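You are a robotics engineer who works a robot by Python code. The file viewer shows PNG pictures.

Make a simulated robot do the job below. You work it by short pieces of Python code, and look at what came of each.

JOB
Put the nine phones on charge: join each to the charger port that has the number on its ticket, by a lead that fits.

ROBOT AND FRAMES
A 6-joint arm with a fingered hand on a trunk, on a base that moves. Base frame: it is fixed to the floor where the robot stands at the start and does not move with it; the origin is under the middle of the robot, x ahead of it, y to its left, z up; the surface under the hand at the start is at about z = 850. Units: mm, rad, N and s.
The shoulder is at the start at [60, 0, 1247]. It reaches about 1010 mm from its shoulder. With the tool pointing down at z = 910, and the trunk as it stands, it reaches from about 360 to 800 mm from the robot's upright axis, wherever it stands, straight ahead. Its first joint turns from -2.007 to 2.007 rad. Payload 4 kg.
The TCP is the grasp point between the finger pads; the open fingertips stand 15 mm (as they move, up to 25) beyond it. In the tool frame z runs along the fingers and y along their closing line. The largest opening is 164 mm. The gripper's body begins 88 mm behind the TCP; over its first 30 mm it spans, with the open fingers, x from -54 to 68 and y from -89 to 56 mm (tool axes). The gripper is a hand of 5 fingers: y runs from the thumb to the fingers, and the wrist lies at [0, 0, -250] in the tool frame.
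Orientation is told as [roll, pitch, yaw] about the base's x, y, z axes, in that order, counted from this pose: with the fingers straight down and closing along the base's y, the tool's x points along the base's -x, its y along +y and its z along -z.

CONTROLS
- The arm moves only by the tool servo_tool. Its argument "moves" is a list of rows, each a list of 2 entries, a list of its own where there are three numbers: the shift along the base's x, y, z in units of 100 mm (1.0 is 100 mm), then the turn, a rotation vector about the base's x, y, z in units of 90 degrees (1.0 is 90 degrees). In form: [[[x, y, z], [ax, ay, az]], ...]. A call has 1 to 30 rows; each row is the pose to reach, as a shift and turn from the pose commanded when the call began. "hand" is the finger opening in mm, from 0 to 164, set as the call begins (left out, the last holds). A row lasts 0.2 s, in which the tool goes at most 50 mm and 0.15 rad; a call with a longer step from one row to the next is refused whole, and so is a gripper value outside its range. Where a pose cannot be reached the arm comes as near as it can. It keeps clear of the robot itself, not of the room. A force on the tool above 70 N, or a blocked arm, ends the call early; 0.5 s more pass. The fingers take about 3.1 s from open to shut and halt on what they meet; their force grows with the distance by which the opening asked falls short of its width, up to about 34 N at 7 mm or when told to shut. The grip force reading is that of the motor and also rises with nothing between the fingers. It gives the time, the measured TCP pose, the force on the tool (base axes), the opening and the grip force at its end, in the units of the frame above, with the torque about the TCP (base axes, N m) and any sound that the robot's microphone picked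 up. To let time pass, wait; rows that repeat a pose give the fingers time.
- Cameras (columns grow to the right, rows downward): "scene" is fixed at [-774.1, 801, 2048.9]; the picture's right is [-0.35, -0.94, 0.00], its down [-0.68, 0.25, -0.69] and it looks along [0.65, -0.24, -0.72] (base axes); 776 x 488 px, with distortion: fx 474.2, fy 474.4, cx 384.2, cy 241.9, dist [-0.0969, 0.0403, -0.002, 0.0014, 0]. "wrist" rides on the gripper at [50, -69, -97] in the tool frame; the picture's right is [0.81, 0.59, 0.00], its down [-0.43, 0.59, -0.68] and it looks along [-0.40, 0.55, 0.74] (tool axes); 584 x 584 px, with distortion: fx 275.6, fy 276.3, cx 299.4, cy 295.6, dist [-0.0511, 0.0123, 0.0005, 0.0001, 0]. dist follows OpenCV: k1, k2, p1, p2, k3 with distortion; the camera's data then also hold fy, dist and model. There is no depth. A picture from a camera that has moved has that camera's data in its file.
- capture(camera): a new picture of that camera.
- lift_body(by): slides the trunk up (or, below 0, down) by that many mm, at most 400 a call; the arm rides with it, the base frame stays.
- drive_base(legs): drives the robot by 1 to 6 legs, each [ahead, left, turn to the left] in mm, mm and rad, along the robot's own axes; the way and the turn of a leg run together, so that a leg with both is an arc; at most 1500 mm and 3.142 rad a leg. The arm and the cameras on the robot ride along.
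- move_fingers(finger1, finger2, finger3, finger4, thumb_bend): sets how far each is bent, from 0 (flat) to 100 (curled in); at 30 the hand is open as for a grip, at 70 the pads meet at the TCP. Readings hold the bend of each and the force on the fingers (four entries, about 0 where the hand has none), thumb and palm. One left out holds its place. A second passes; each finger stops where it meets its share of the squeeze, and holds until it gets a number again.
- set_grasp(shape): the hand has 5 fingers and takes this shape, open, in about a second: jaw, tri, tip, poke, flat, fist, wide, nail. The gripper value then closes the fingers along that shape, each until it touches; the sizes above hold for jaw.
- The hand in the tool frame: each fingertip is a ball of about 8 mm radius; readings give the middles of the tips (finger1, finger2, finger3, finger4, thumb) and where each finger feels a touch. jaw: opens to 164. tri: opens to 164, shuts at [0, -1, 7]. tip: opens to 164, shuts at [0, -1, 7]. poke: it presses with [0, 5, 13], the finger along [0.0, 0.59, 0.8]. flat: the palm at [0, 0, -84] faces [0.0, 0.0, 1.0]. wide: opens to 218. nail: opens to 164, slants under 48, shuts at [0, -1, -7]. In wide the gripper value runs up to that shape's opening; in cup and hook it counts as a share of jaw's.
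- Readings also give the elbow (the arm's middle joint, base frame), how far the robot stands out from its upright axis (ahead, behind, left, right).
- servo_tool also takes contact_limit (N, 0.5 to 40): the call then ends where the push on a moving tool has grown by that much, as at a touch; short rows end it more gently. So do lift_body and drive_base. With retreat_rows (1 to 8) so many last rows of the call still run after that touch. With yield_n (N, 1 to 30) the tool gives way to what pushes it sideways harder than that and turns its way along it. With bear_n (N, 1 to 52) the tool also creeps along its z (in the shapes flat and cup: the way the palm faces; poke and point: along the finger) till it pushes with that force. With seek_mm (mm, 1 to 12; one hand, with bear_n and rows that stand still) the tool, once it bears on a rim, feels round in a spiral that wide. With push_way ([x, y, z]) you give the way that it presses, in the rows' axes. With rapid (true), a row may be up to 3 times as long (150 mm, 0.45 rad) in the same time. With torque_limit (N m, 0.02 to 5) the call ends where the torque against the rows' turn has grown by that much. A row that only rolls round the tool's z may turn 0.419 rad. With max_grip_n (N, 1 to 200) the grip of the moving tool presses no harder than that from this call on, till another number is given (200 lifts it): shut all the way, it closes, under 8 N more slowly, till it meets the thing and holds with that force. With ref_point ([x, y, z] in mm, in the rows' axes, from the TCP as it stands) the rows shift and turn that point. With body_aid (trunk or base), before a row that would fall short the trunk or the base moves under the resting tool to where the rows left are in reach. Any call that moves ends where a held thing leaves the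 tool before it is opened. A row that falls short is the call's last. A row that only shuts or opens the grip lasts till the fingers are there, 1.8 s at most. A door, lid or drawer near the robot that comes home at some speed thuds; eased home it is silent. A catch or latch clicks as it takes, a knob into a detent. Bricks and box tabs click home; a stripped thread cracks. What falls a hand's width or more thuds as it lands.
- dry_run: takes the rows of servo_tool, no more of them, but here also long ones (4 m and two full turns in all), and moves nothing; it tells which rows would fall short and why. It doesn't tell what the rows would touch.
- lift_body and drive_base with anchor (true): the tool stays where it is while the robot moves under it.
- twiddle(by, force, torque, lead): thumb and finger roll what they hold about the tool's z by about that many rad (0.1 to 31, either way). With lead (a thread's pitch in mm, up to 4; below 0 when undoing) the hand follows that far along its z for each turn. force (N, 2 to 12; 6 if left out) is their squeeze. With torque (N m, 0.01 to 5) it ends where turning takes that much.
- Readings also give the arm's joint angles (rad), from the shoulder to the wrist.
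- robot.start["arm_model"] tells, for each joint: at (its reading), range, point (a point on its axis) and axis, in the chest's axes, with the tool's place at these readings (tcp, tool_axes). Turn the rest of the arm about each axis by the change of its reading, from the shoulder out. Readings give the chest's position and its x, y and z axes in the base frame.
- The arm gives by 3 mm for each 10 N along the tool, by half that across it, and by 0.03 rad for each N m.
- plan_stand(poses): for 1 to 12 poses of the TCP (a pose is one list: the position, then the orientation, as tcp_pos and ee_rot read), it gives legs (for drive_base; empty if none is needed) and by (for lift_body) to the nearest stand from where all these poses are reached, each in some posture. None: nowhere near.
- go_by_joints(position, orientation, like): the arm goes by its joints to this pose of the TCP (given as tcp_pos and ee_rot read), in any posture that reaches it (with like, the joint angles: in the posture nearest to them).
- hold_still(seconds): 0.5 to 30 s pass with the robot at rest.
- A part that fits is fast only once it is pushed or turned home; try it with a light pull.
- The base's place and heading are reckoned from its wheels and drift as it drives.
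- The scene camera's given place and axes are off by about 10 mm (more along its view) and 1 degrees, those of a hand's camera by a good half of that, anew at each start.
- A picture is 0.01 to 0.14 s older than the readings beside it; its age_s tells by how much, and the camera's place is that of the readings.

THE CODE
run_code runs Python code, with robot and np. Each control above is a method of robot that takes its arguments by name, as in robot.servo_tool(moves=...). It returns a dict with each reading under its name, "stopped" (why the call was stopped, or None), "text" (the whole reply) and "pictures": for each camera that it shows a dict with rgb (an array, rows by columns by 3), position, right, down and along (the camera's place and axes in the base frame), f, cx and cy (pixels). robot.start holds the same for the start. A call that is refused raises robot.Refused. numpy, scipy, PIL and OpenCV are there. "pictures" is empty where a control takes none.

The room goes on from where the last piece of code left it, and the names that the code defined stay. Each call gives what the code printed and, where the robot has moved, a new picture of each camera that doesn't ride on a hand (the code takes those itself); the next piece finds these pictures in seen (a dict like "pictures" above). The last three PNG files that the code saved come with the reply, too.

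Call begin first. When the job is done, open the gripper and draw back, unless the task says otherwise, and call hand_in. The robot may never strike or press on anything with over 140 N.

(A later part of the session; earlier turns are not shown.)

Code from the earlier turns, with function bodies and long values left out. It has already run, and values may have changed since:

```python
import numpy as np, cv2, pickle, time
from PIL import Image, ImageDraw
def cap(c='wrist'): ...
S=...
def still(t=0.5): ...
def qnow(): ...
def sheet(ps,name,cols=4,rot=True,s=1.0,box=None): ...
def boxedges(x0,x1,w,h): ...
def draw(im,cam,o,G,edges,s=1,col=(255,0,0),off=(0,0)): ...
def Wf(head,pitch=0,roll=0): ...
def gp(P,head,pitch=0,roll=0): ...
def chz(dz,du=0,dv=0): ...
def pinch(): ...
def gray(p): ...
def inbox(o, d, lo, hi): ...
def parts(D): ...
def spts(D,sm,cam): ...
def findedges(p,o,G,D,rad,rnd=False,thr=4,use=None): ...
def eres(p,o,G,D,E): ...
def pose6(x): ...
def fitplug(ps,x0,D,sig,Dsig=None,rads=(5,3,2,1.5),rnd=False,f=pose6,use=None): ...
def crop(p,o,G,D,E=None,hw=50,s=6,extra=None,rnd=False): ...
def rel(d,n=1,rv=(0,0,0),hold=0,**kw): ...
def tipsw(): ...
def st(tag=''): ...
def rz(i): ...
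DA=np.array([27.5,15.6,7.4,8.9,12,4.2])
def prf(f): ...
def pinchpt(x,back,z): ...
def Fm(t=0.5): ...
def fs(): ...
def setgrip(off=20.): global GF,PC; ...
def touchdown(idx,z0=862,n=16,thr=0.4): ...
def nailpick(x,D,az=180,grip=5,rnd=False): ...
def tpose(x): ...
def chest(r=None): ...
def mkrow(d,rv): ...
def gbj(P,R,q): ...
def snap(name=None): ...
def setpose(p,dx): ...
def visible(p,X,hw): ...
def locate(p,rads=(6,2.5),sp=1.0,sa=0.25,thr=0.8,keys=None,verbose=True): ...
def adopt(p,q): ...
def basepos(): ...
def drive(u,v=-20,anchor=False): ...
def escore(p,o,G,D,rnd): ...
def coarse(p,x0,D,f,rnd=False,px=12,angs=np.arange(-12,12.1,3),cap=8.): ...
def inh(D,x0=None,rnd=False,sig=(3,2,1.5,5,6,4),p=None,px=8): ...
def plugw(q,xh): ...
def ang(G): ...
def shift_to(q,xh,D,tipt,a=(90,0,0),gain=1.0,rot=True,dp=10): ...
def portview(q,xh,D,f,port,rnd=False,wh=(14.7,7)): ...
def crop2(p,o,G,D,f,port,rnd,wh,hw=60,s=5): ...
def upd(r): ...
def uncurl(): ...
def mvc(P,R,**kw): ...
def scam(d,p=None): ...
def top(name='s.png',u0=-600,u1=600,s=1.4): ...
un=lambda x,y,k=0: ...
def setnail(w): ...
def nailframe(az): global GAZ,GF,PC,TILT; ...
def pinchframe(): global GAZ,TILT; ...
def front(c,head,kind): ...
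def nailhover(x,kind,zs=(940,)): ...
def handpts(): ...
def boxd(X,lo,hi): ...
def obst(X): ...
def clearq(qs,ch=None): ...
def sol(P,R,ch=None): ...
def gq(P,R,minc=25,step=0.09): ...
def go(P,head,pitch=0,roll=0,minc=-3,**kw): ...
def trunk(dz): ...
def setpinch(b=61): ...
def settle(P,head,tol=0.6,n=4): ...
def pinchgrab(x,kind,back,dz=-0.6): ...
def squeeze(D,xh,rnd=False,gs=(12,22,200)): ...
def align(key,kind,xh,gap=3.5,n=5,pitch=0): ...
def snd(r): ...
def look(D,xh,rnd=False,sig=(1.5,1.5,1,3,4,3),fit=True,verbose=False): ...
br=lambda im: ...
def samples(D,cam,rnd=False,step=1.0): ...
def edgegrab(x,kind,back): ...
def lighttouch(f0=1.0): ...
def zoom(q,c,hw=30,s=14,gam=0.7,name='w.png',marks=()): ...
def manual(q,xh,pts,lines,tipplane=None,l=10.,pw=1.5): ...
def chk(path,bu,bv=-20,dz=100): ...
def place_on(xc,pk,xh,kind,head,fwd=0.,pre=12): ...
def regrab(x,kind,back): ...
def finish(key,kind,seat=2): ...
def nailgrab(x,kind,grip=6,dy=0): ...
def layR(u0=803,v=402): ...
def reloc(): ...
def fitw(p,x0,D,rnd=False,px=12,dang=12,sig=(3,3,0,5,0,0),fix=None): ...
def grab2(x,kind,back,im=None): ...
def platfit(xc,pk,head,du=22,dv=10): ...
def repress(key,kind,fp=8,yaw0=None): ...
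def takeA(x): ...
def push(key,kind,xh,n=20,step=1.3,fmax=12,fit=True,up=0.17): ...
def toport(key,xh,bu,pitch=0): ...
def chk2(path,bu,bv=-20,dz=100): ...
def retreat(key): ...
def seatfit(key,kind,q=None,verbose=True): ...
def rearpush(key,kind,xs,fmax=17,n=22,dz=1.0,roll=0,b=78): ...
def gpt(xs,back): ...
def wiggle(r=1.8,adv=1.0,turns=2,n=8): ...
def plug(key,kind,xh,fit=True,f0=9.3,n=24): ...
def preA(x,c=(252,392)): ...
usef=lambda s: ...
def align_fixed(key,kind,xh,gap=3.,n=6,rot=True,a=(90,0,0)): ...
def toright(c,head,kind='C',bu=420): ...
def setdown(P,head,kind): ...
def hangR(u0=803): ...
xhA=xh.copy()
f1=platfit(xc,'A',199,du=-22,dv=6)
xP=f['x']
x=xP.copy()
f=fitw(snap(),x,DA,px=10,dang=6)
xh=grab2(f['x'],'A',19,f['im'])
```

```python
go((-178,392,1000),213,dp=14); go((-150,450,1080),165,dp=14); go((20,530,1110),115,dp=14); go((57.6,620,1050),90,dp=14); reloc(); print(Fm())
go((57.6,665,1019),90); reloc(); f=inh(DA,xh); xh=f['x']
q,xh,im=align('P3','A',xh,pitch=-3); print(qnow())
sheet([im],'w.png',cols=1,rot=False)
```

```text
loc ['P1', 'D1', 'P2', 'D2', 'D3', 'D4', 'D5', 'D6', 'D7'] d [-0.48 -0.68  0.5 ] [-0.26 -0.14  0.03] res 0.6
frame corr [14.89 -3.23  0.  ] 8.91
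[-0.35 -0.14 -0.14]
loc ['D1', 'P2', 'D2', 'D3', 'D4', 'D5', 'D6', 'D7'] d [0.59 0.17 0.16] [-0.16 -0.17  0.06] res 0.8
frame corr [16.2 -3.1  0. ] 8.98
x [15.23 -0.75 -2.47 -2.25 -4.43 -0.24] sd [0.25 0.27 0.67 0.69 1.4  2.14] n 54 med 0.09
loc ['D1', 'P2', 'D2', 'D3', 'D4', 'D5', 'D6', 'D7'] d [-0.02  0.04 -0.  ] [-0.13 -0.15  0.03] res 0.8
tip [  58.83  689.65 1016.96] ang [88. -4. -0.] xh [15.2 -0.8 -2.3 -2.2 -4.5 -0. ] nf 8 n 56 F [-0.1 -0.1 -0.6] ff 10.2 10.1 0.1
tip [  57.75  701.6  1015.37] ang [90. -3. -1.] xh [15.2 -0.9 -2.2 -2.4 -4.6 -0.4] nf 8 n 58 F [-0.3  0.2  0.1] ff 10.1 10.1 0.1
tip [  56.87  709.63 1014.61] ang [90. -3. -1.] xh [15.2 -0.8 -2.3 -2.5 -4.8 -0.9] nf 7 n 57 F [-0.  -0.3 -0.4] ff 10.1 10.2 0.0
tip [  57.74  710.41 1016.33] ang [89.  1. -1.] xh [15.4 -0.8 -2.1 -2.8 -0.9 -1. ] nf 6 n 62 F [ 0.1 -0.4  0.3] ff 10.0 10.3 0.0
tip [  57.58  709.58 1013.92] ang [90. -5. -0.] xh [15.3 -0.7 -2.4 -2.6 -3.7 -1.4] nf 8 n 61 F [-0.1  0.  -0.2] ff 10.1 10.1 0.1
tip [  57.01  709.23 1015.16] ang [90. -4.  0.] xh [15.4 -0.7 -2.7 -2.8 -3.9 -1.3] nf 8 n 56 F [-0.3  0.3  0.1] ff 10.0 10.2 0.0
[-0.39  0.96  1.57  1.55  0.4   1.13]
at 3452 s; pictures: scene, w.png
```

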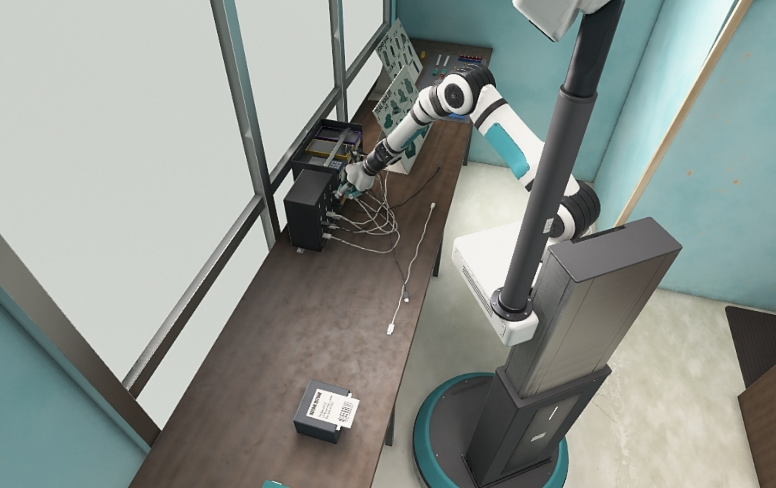

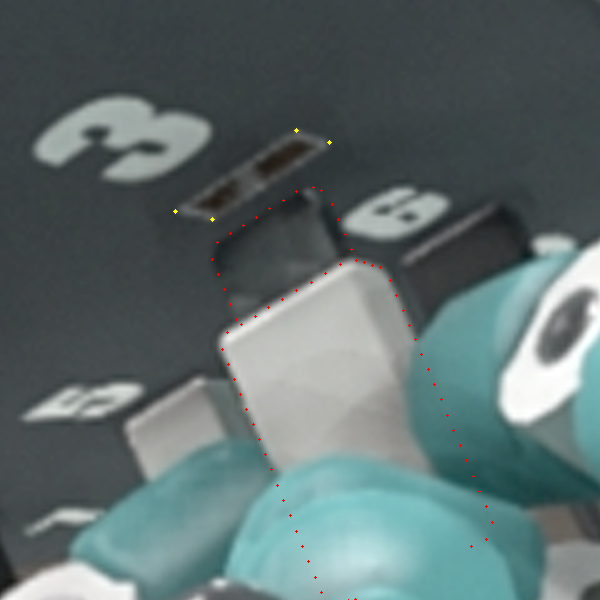

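```python
rel((0.4,0.6,0.1),1,hold=1)
xh=plug('P3','A',xh)
```

```text
tip [  56.98  711.2  1014.91] ang [90. -4.  0.] xh [15.4 -0.6 -2.8 -2.7 -3.9 -1.2] nf 7 n 61 F [-0.2  0.2 -0.2] ff 10.1 10.1 0.2
tip [  57.25  712.67 1015.48] ang [90. -3.  0.] xh [15.5 -0.7 -2.7 -2.8 -2.7 -1.2] nf 6 n 49 F [ 0.1 -0.1  0.2] ff 10.1 10.1 0.1
tip [  57.89  713.48 1015.35] ang [89. -4. -0.] xh [15.2 -0.8 -2.9 -3.3 -4.4 -1.6] nf 6 n 47 F [ 0.2 -0.1 -0.5] ff 10.2 10.2 0.1
tip [  57.73  714.3  1015.35] ang [90. -4.  1.] xh [14.8 -0.6 -3.1 -2.7 -4.6 -0.9] nf 6 n 48 F [-0.  -1.1 -0.4] ff 10.3 10.1 0.1
tip [  57.65  714.61 1015.05] ang [91. -5.  1.] xh [14.4 -0.4 -3.  -2.1 -4.7 -0.5] nf 6 n 40 F [-0.6 -1.8 -0.2] ff 10.2 10.4 0.1
tip [  57.55  715.2  1015.13] ang [91. -5.  1.] xh [13.8 -0.5 -3.1 -1.9 -5.1 -0.1] nf 6 n 43 F [-0.3 -3.2  0.6] ff 10.4 10.3 0.0
tip [  57.44  715.51 1014.81] ang [91. -4.  2.] xh [13.5 -0.4 -3.  -1.8 -4.5  0.2] nf 6 n 45 F [-0.3 -3.5  0.4] ff 10.6 10.5 0.1
tip [  57.33  715.96 1014.83] ang [90. -4.  2.] xh [13.1 -0.6 -3.2 -2.4 -3.9  0.3] nf 5 n 41 F [-0.8 -4.1  0.1] ff 10.6 10.6 0.0
tip [  57.35  716.1  1014.59] ang [90. -3.  2.] xh [12.3 -0.5 -3.  -2.8 -3.2  0. ] nf 5 n 41 F [-0.8 -5.   0. ] ff 10.9 10.7 0.1
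tip [  57.48  717.03 1015.49] ang [90.  0.  1.] xh [11.8 -0.3 -2.9 -2.6  0.3 -0.8] nf 5 n 38 F [-0.8 -6.5  0.3] ff 11.0 11.0 0.1
tip [  57.42  717.41 1014.91] ang [90. -0. -0.] xh [11.1 -0.2 -3.1 -3.  -0.3 -1.9] nf 5 n 41 F [-1.1 -7.2  0. ] ff 11.3 11.2 0.0
tip [  57.57  717.66 1015.68] ang [88.  0. -1.] xh [10.8 -0.8 -3.3 -4.9  0.4 -2.6] nf 5 n 42 F [-1.3 -7.9  0.3] ff 11.6 11.2 0.1
tip [  57.55  717.91 1015.16] ang [88.  0. -2.] xh [10.  -0.4 -3.4 -4.6  0.2 -3.9] nf 5 n 39 F [-1.5 -9.2 -0. ] ff 11.5 11.4 0.0
tip [  57.76  718.25 1015.41] ang [89. -0. -3.] xh [ 9.5  0.  -3.6 -3.6 -0.1 -4.6] nf 5 n 40 F [-1.5 -9.   0.6] ff 11.5 11.9 0.1
tip [  57.5   718.42 1014.96] ang [89.  1. -3.] xh [ 9.1  0.1 -3.6 -3.7  0.9 -4.3] nf 5 n 34 F [ -1.5 -10.5   0.3] ff 11.9 11.7 0.1
wiggle [-1.6  -7.21  0.2 ] [12.0, 0.1, 0.0, 12.3, 0.0, 0.0] False
   SOUND ['heard: snap']
wiggle [-1.42 -8.61 -0.08] [12.1, 0.0, 0.0, 12.2, 0.0, 0.0] True
SNAP True
seat [-1.72 -8.54  0.25] [12.0, 0.0, 0.1, 12.3, 0.0, 0.0]
pull [-0.56  1.31 -0.72] [11.0, 0.0, 0.1, 11.2, 0.0, 0.1]
before release [-0.09 -1.2  -0.11]
P3 seated [  57.15  713.83 1015.36   89.11   -1.74   -0.46] n 66 med 0.10 | all [(np.float64(713.8), 66, 0.1), (np.float64(713.8), 63, 0.11), (np.float64(710.8), 47, 0.13), (np.float64(709.6), 37, 0.08)]
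at 3497 s; pictures: scene, w2.png, s.png
```

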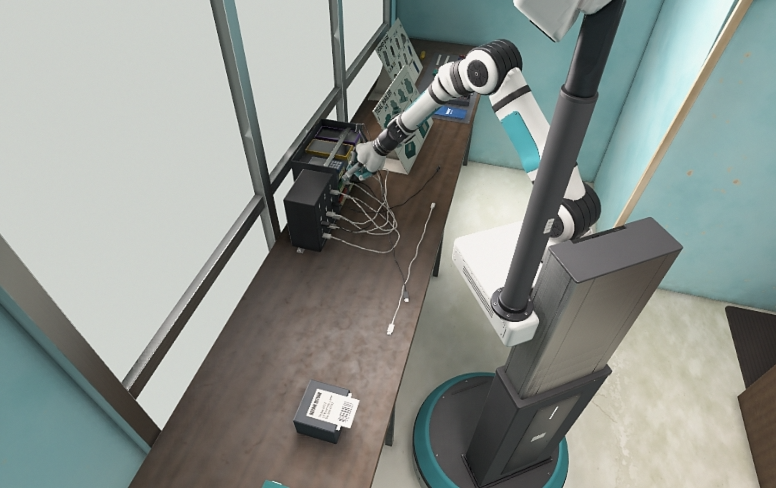

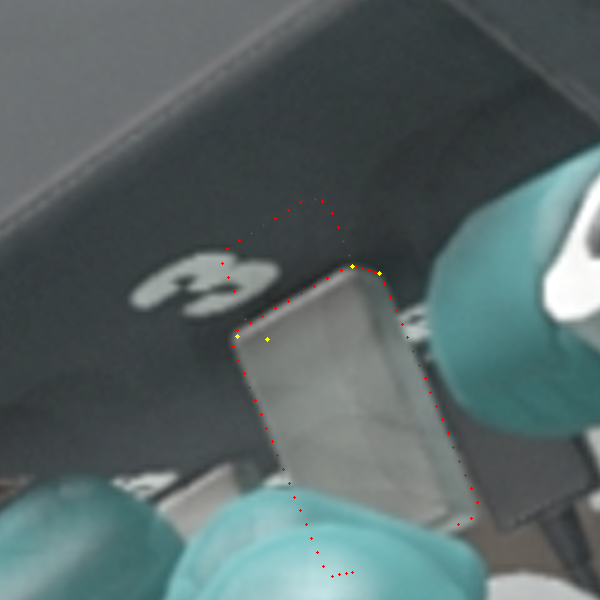

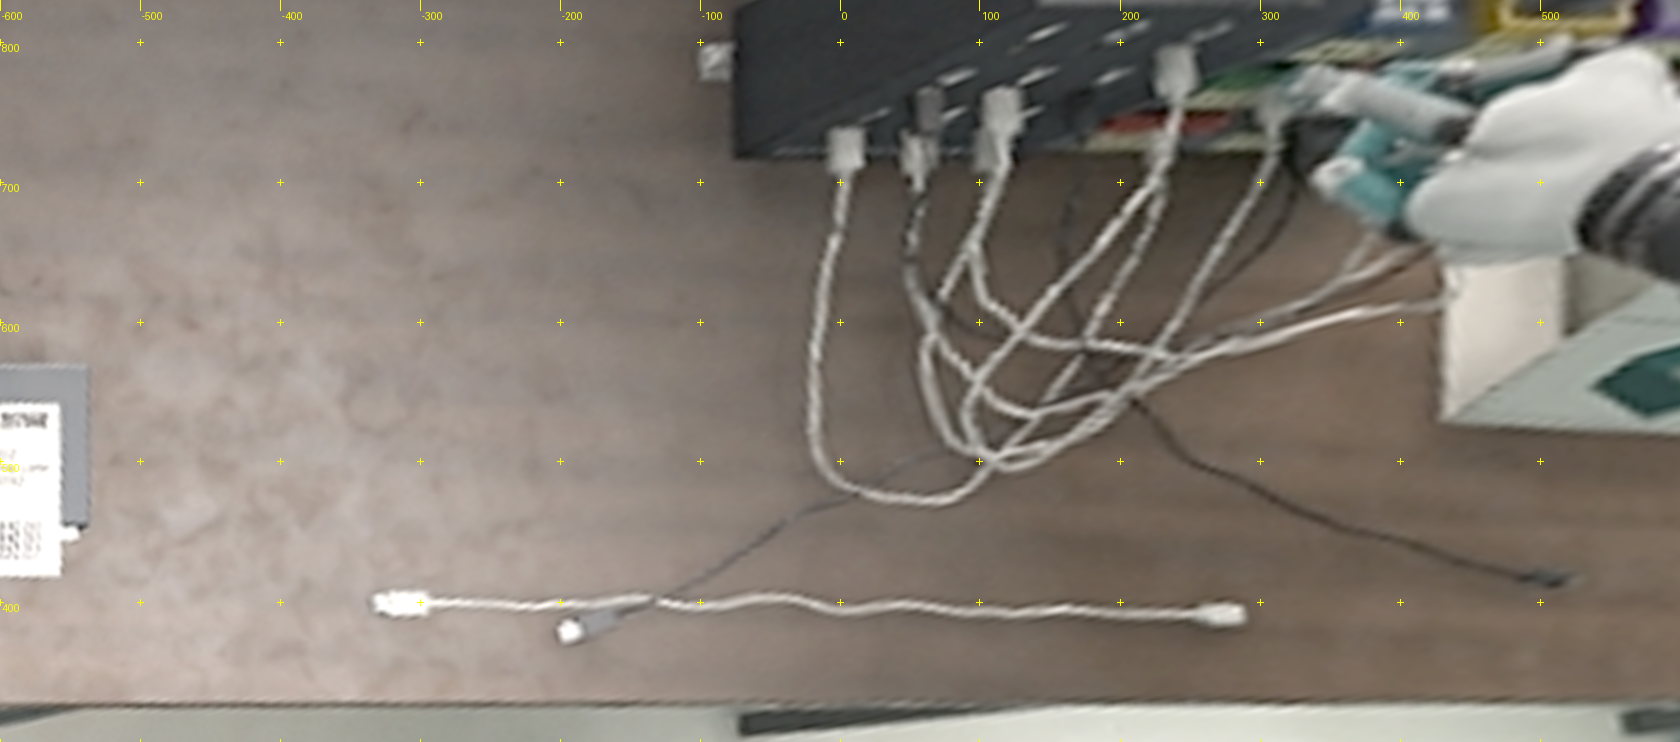

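```python
go((57,560,1110),90); go((-40,520,1130),100); setnail(16); nailframe(0); drive(-480)
gq(*gp((-314,399,970),176)); print(qnow(),basepos()[0])
f=nailhover(front((-316,399),180,'A'),'A',zs=()); sheet([cv2.resize(f['im'],(600,600))],'w2.png',cols=1,rot=False)
Image.fromarray(cap()['rgb']).save('w.png'); top('s.png',-900,300,1.2)
print(clearq([qnow()]))
```

```text
base (array([-481.96,  -22.15,    0.  ]), np.float64(-0.0043385124198903335)) None
[-0.65  0.71  2.16 -0.02  0.27 -0.22] [-481.96  -22.15    0.  ]
fit [-327.28  398.29  854.6   179.59    0.      0.  ] n 59 med 0.15 sc 0.58
{'rack': 333.0, 'sign': 651.0, 'printer': 128.0, 'table': 40.0, 'window': 444.0}
at 3524 s; pictures: scene, w2.png, w.png, s.png
```

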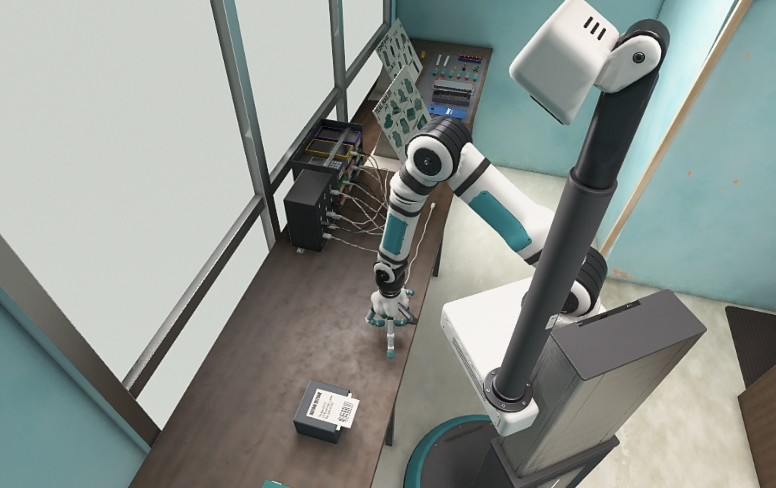

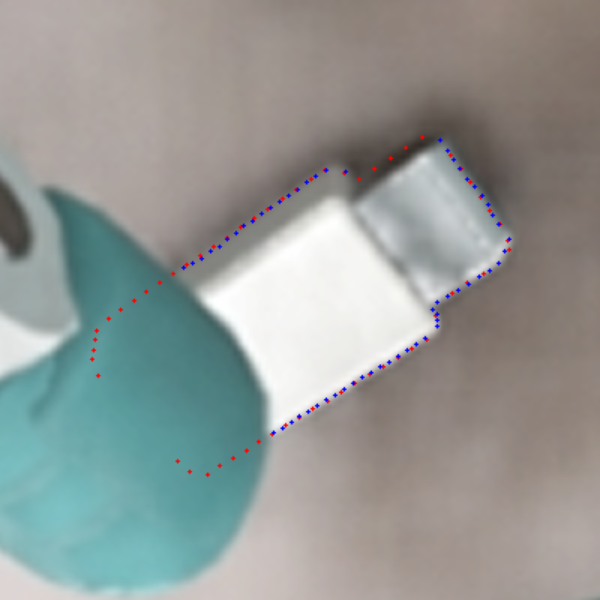

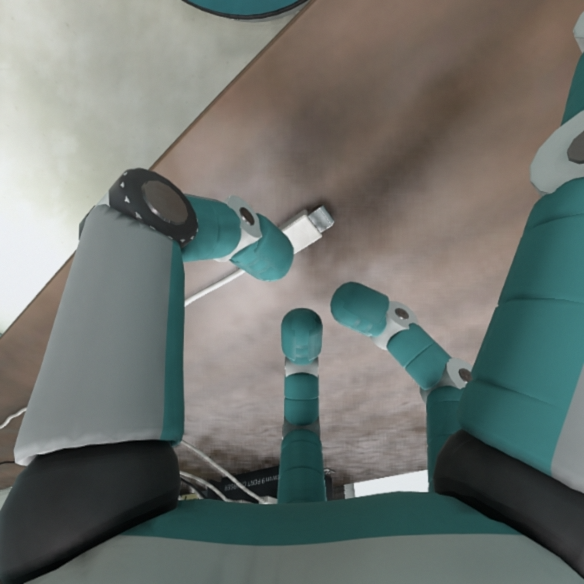

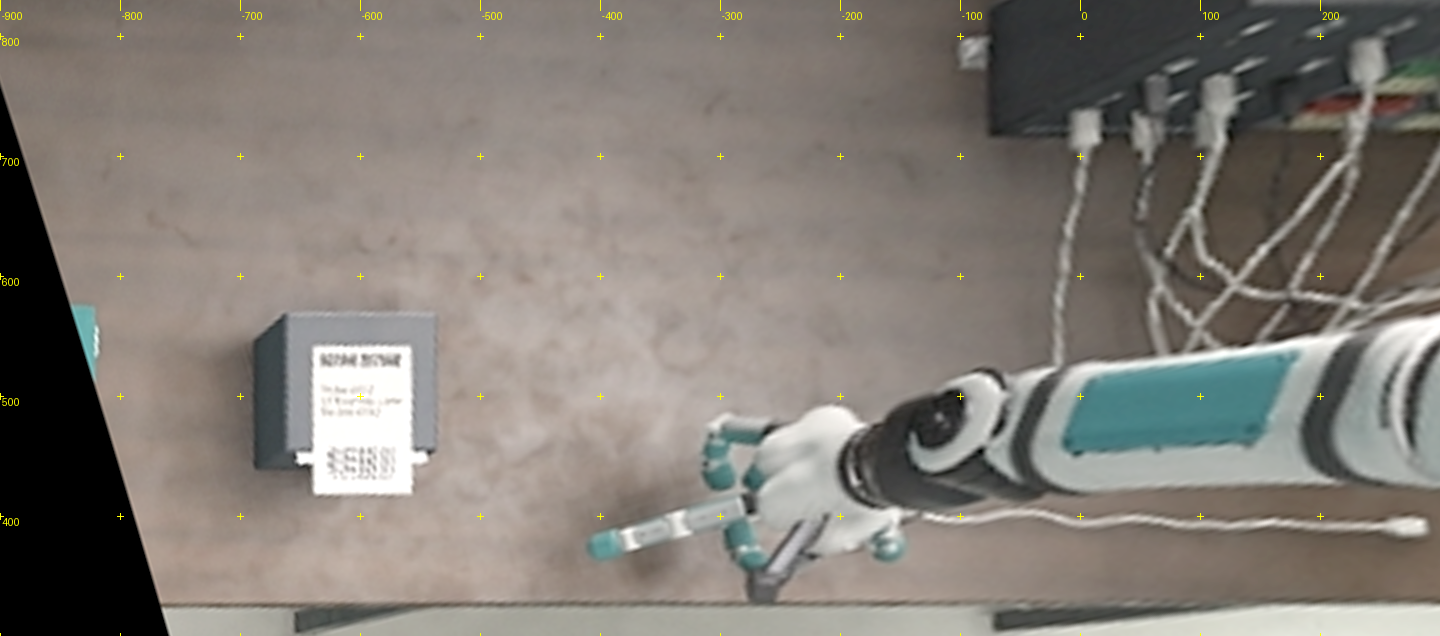

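```python
xh,ims=nailgrab(f['x'],'A',grip=6,dy=-6)
go((-345,450,890),165,dp=12); go((-410,540,900),150,dp=12); go((-490,630,910),145,dp=12); print(Fm(),S.r['finger forces'])
top('s.png',-900,300,1.2)
```

```text
fit [-326.74  398.2   854.6   180.03    0.      0.  ] n 64 med 0.12 sc 0.63
f1,f4 [[-427.0, 377.0, 869.0], [-205.0, 352.0, 869.0]]
down [-311.72  399.44  857.7 ] [0.0, 0.3, 0.0, 0.0, 0.5, 0.0]
grip 16.1 [3.0, 3.7, 3.0, 3.0, 6.7, 0.0]
up 16.1 [0.0, 3.7, 3.1, 0.0, 7.0, 0.0] None
x [14.17 -0.73 -3.17  1.88  2.13 -1.08] sd [0.17 0.38 0.57 0.61 0.85 2.05] n 47 med 0.13
[ 0.11 -0.1  -0.42] [0.0, 3.4, 3.2, 0.1, 6.6, 0.0]
at 3540 s; pictures: scene, w.png, s.png
```

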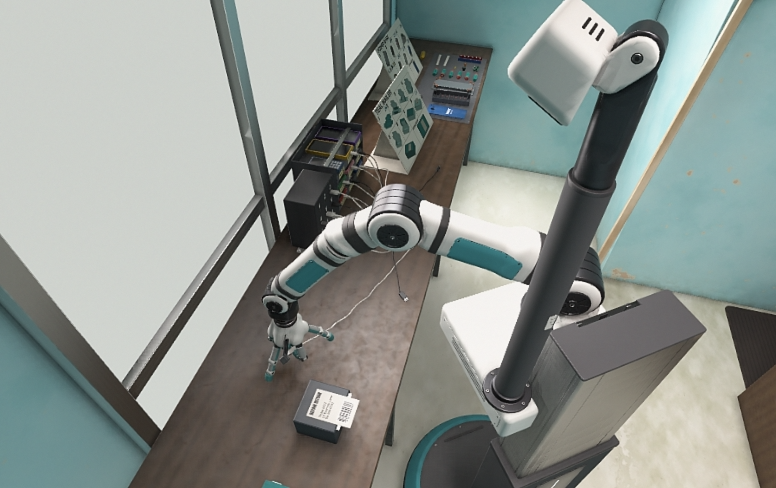

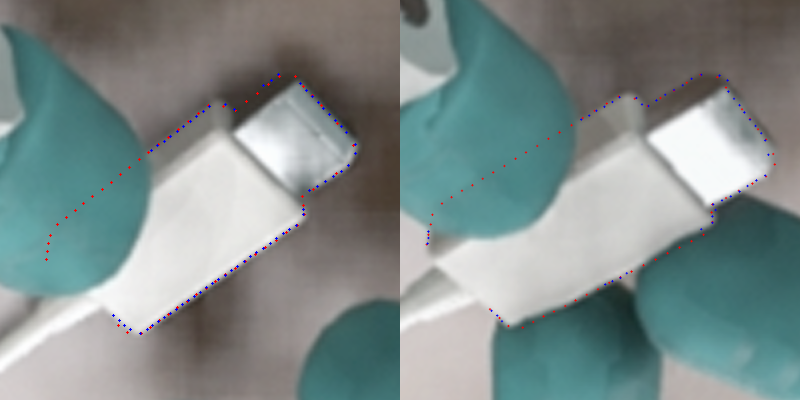

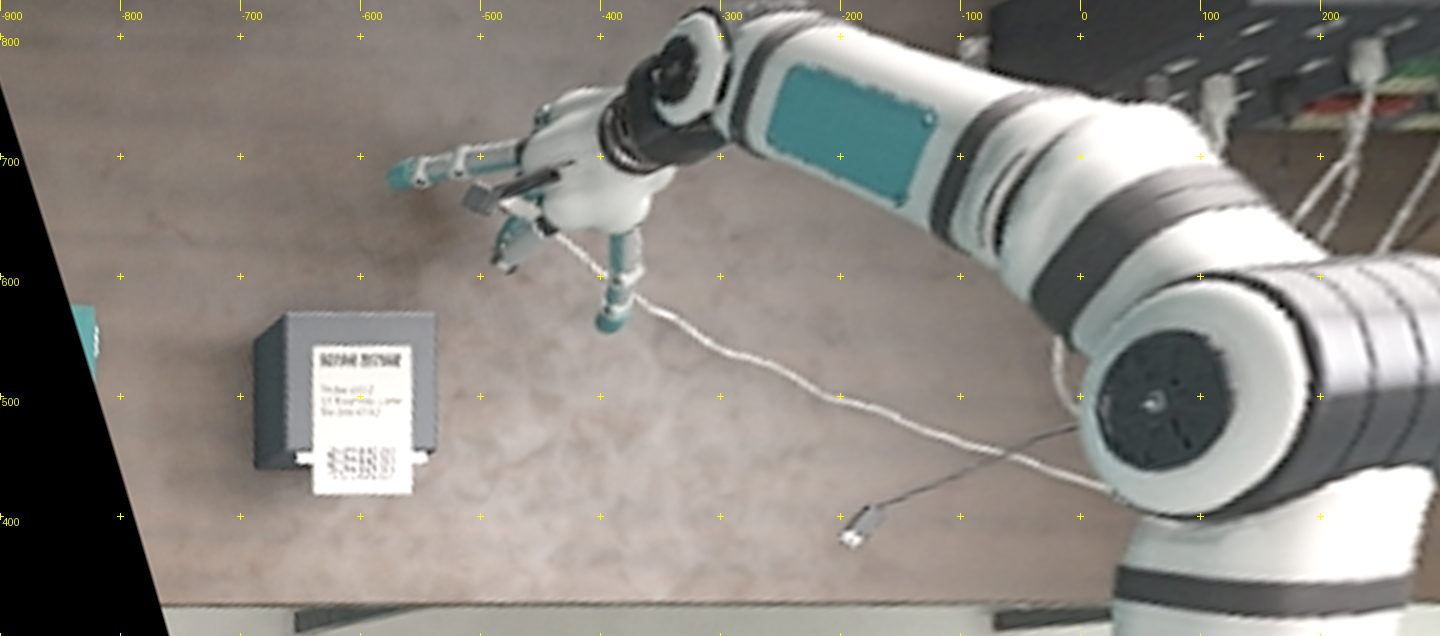

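```python
go((-580,680,915),155,dp=10); go((-660,685,915),165,dp=8); print(Fm(),S.r['finger forces'],qnow())
top('s.png',-900,300,1.2)
```

```text
[-0.37 -0.01 -0.31] [0.0, 3.4, 3.1, 0.0, 6.4, 0.1] [-1.27  1.44  0.74  0.    0.96  0.59]
at 3546 s; pictures: scene, s.png
```

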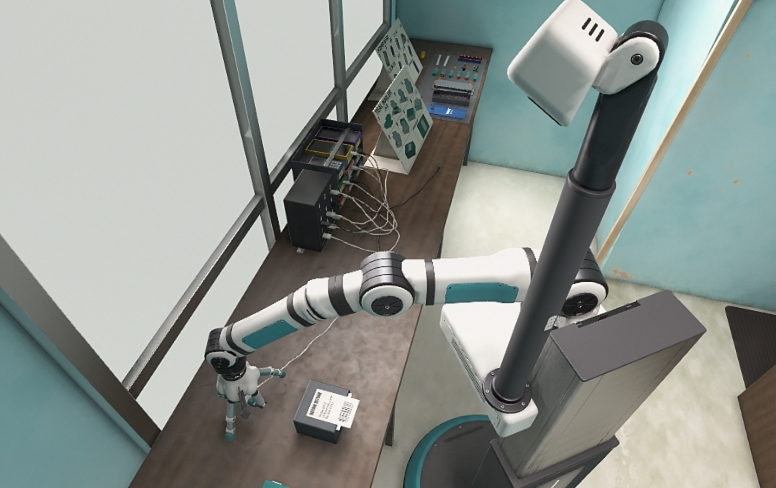

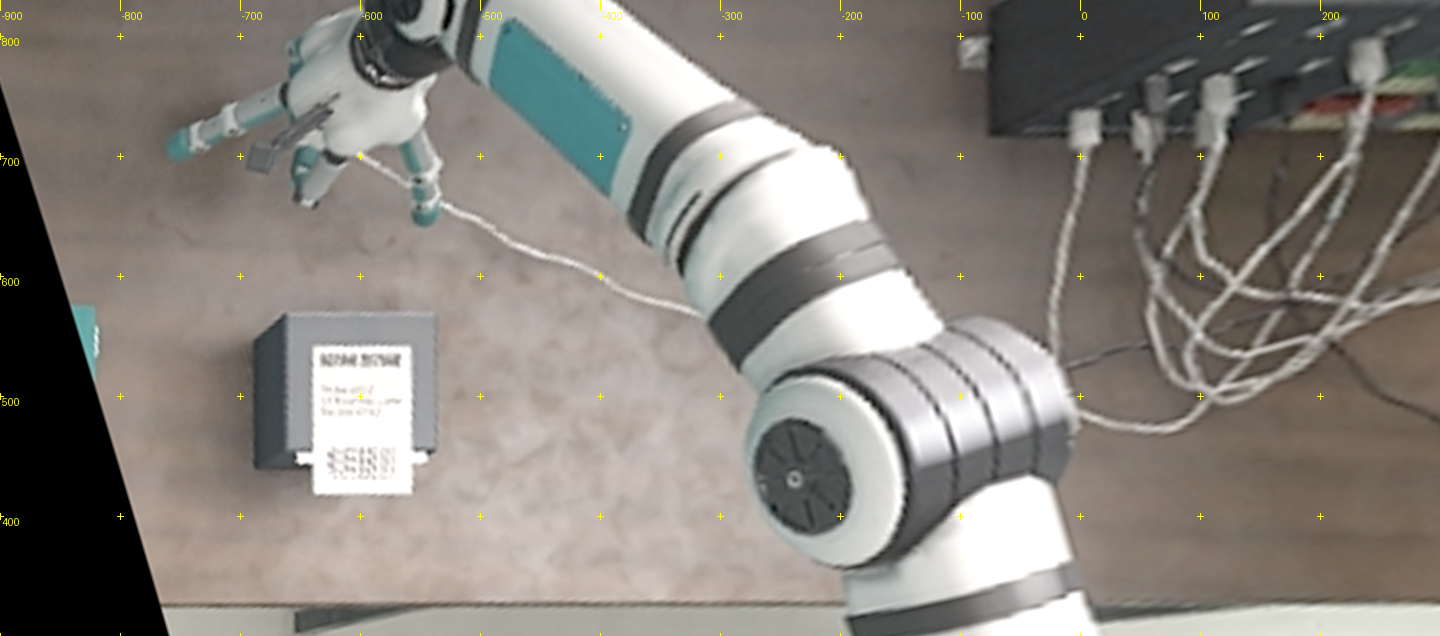

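```python
drive(-630,anchor=True); print(pinch(),qnow())
top('s.png',-700,300,1.5)
```

```text
base (array([-627.48,  -24.52,    0.  ]), np.float64(-0.0033385124198903326)) None
[-656.19  685.11  911.9 ] [-1.05  1.31  1.01  0.    0.82  0.37]
at 3550 s; pictures: scene, s.png
```

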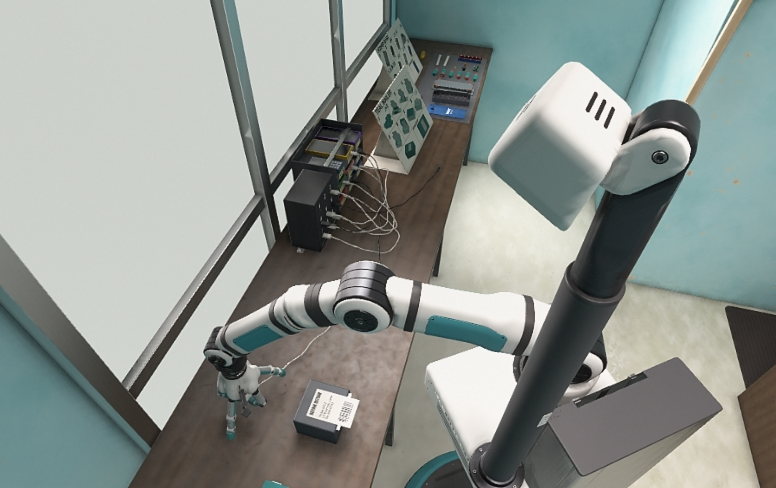

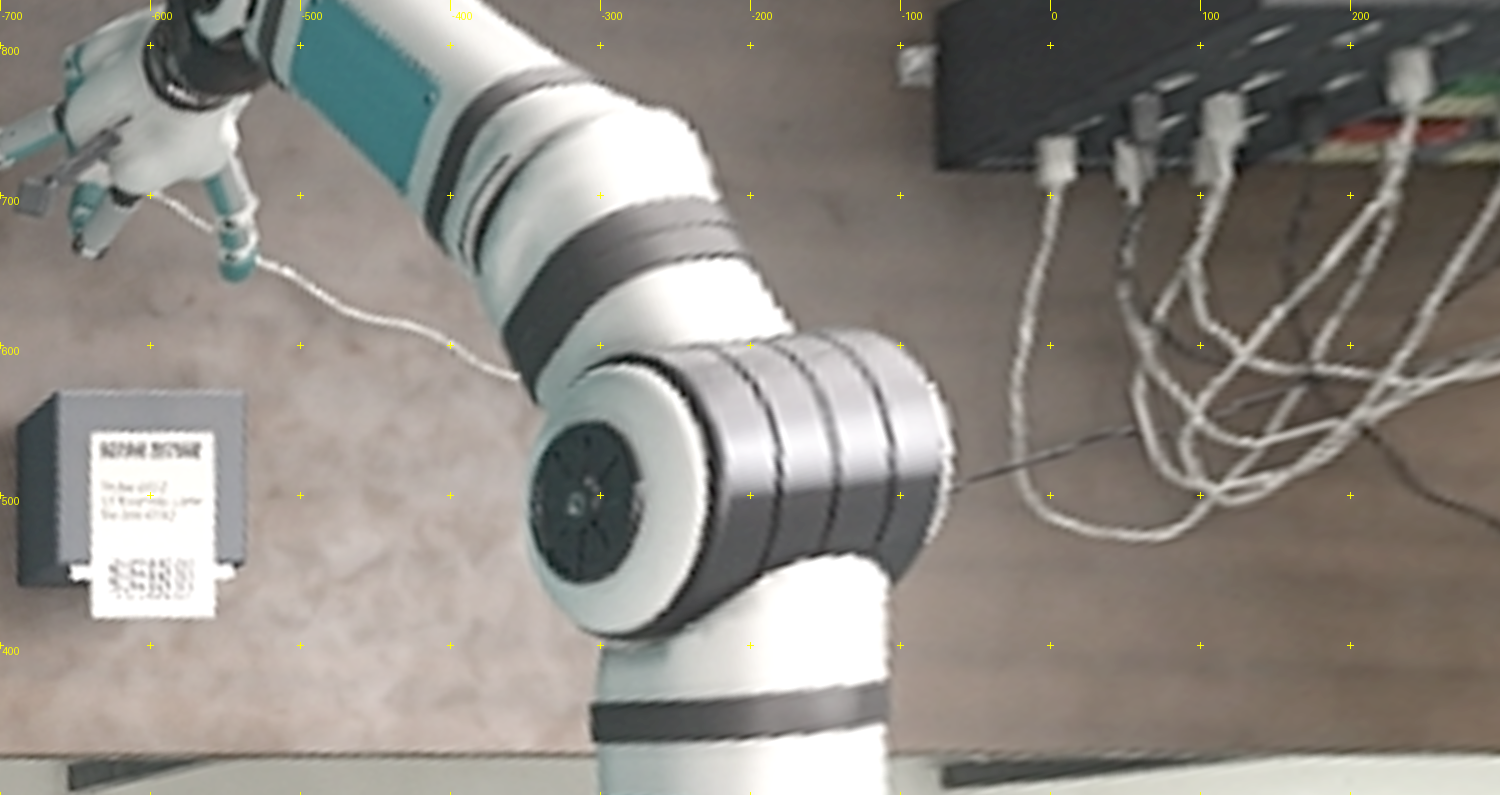

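```python
trunk(-120); print(pinch(),qnow(),clearq([qnow()]))
top('s.png',-700,300,1.5); Image.fromarray(cap()['rgb']).save('w.png')
```

```text
[-656.19  685.13  915.5 ] [-1.05  0.89  1.17  0.    1.08  0.37] {'rack': 487.0, 'sign': 991.0, 'printer': 68.0, 'table': 48.0, 'window': 159.0}
at 3554 s; pictures: scene, s.png, w.png
```

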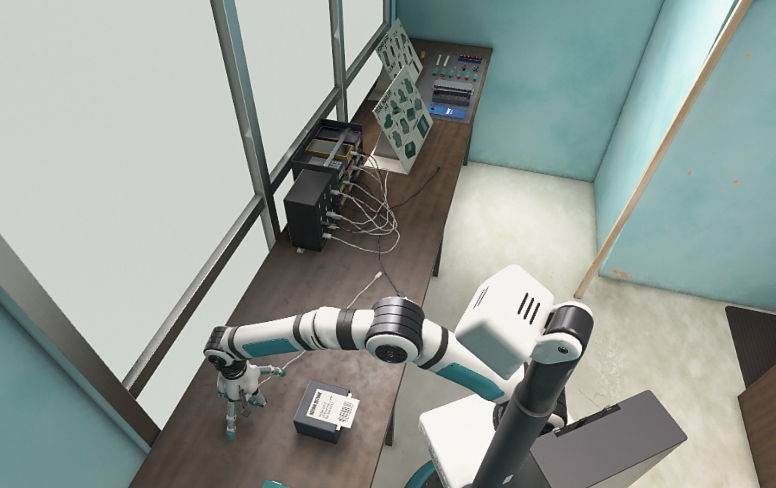

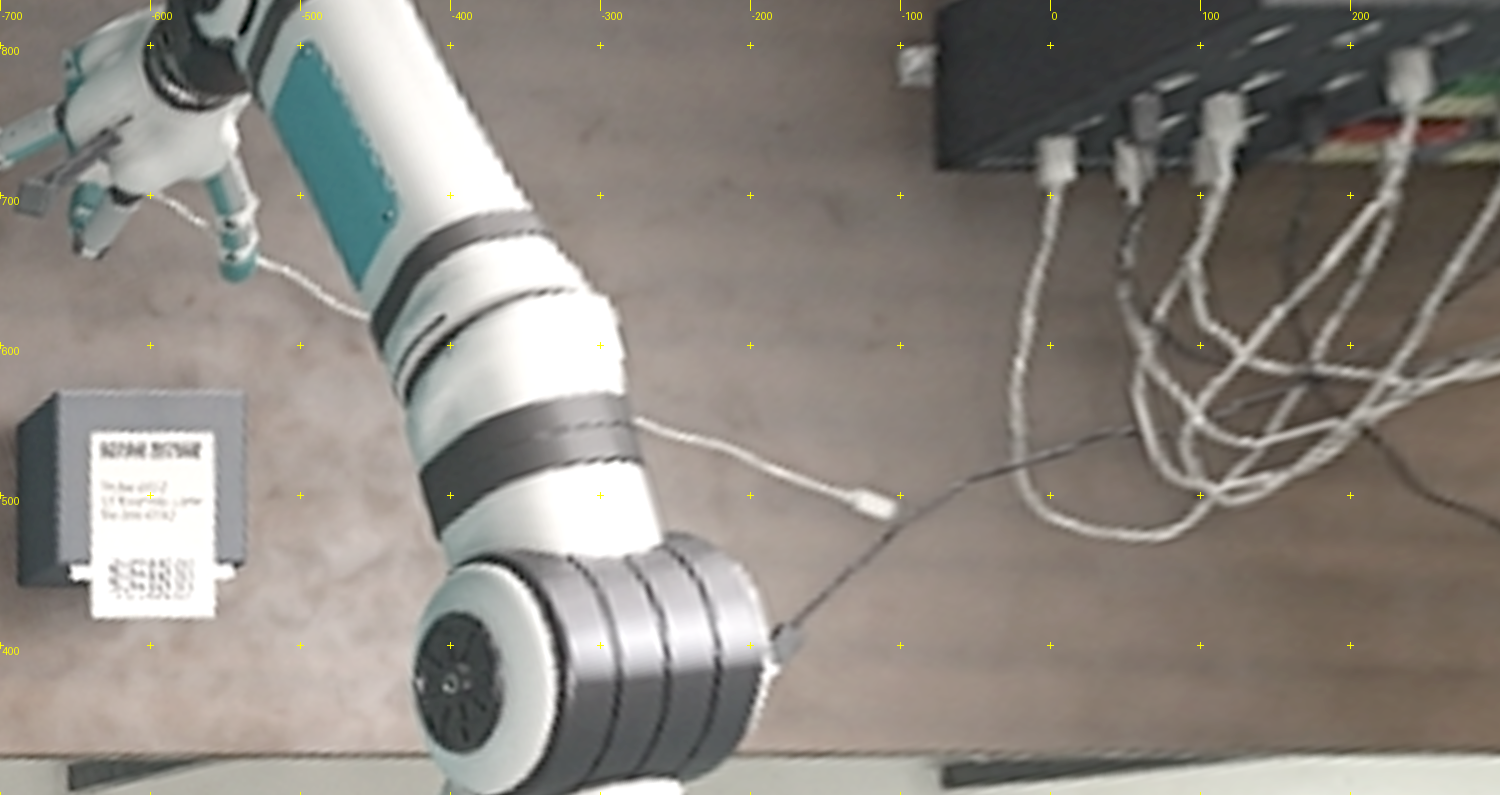

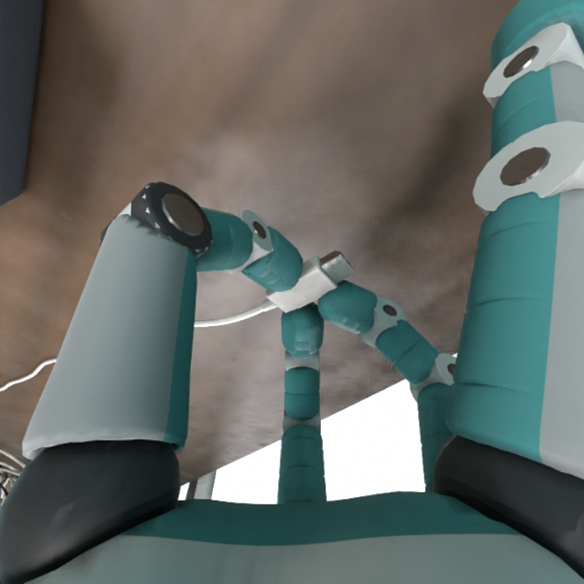

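```python
trunk(0)
go((-742,712,905),158,dp=8); print(qnow())
setdown((-740,712),158,'A'); go((-700,660,1060),160)
trunk(100); gq(*gp((-560,450,1100),180)); drive(-330); top('s.png',-900,300,1.3)
```

```text
[-1.17  1.24  0.85  0.    1.04  0.61]
set [-739.1   712.58  861.3 ] [0.3, 3.2, 2.8, 0.0, 6.2, 0.0]
set [-738.89  713.06  857.09]
base (array([-325.19,  -14.48,    0.  ]), np.float64(0.0006614875801096709)) None
at 3575 s; pictures: scene, s.png
```

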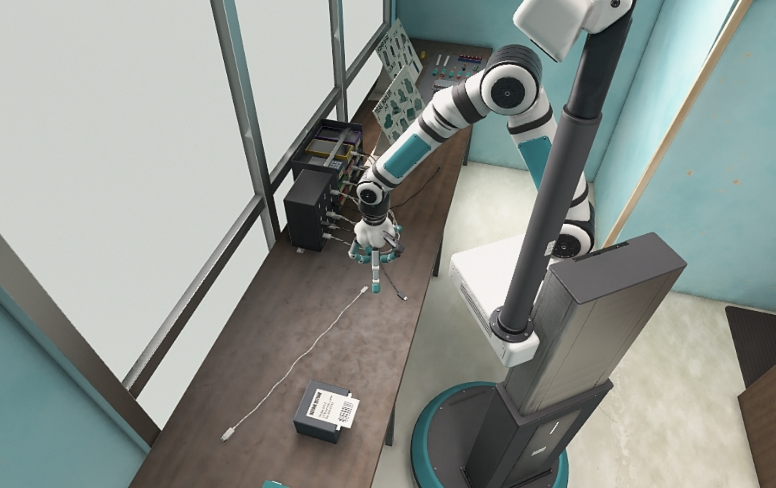

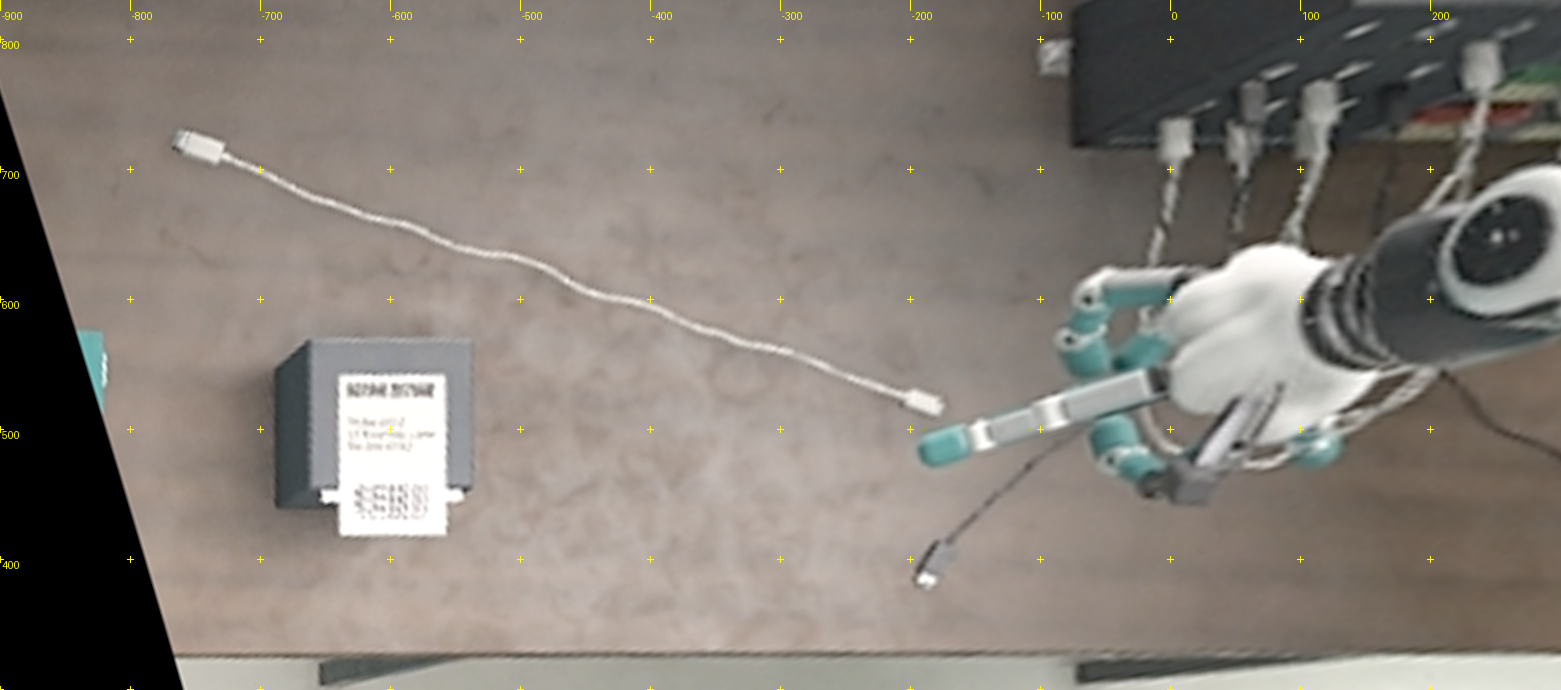

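```python
setnail(16); nailframe(0)
gq(*gp((-180,401,970),235)); print(qnow(),basepos()[0])
f=nailhover(front((-180,401),238,'A'),'A',zs=()); sheet([cv2.resize(f['im'],(600,600))],'w2.png',cols=1,rot=False)
Image.fromarray(cap()['rgb']).save('w.png')
```

```text
[-0.69  0.68  2.2   0.02  0.26 -1.23] [-325.12  -14.41    0.  ]
fit [-185.29  385.16  854.6   236.12    0.      0.  ] n 63 med 0.17 sc 0.48
at 3584 s; pictures: scene, w2.png, w.png
```

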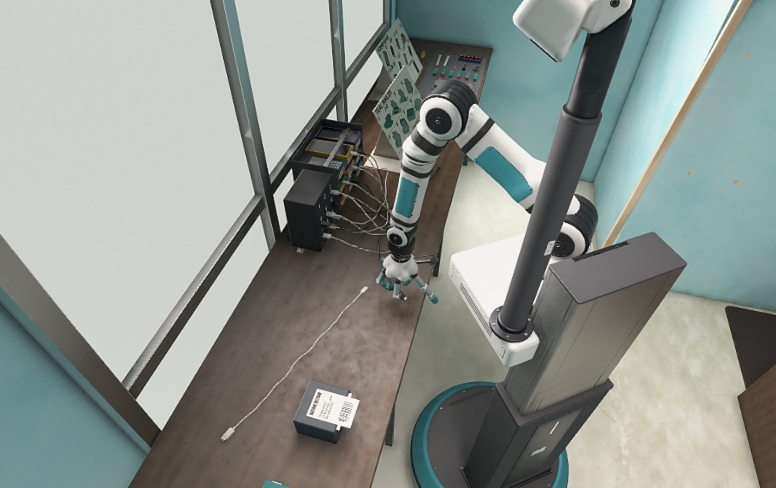

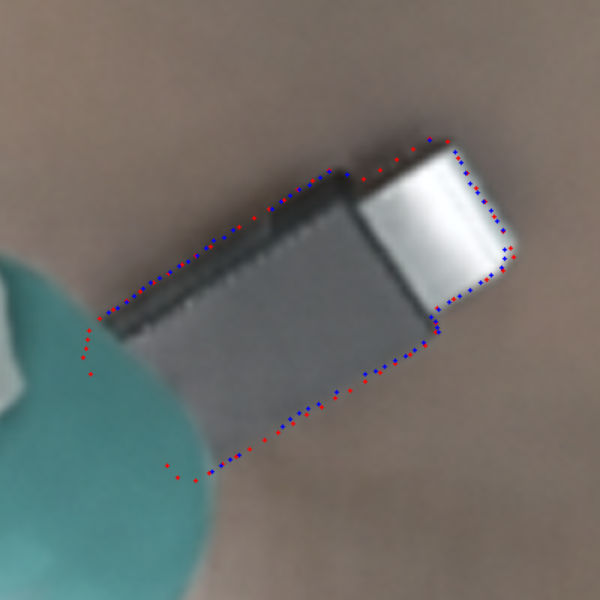

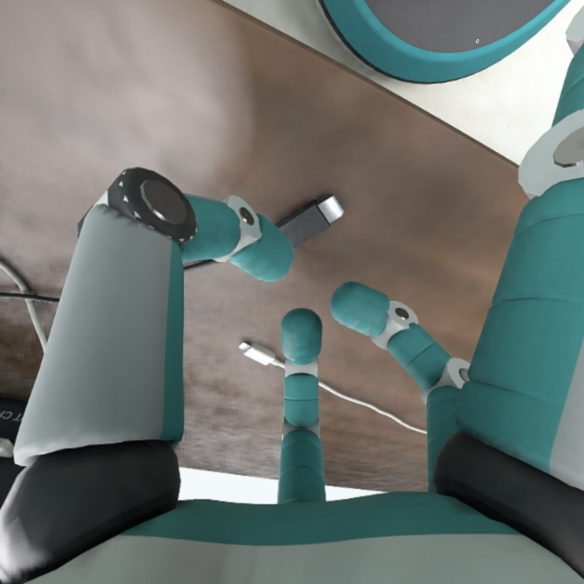

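```python
xh,ims=nailgrab(f['x'],'A',grip=6,dy=-6); xhA=xh.copy()
go((-185,420,925),215,dp=12); go((-205,480,925),190,dp=12)
xc=front((-191,521),-20,'C'); f1=platfit(xc,'C',178,du=-10,dv=14)
sheet([cv2.resize(f1['im'],(600,600))],'w2.png',cols=1,rot=False); top('s.png',-600,400,1.5)
```

```text
fit [-186.08  385.54  854.6   235.46    0.      0.  ] n 63 med 0.14 sc 0.51
f1,f4 [[-226.0, 288.0, 867.0], [-80.0, 459.0, 868.0]]
down [-177.89  396.87  856.8 ] [0.1, 0.2, 0.0, 0.0, 0.1, 0.0]
grip 16.8 [0.0, 2.6, 2.1, 4.9, 4.8, 0.0]
up 16.8 [0.0, 2.7, 2.4, 0.1, 5.1, 0.1] None
x [13.78 -1.29 -3.24  1.11  3.13 -0.53] sd [0.18 0.38 0.58 0.72 0.98 2.06] n 39 med 0.18
fit [-184.83  517.55  854.4   -20.84    0.      0.  ] n 33 med 0.21 sc 0.35
at 3597 s; pictures: scene, w.png, w2.png, s.png
```

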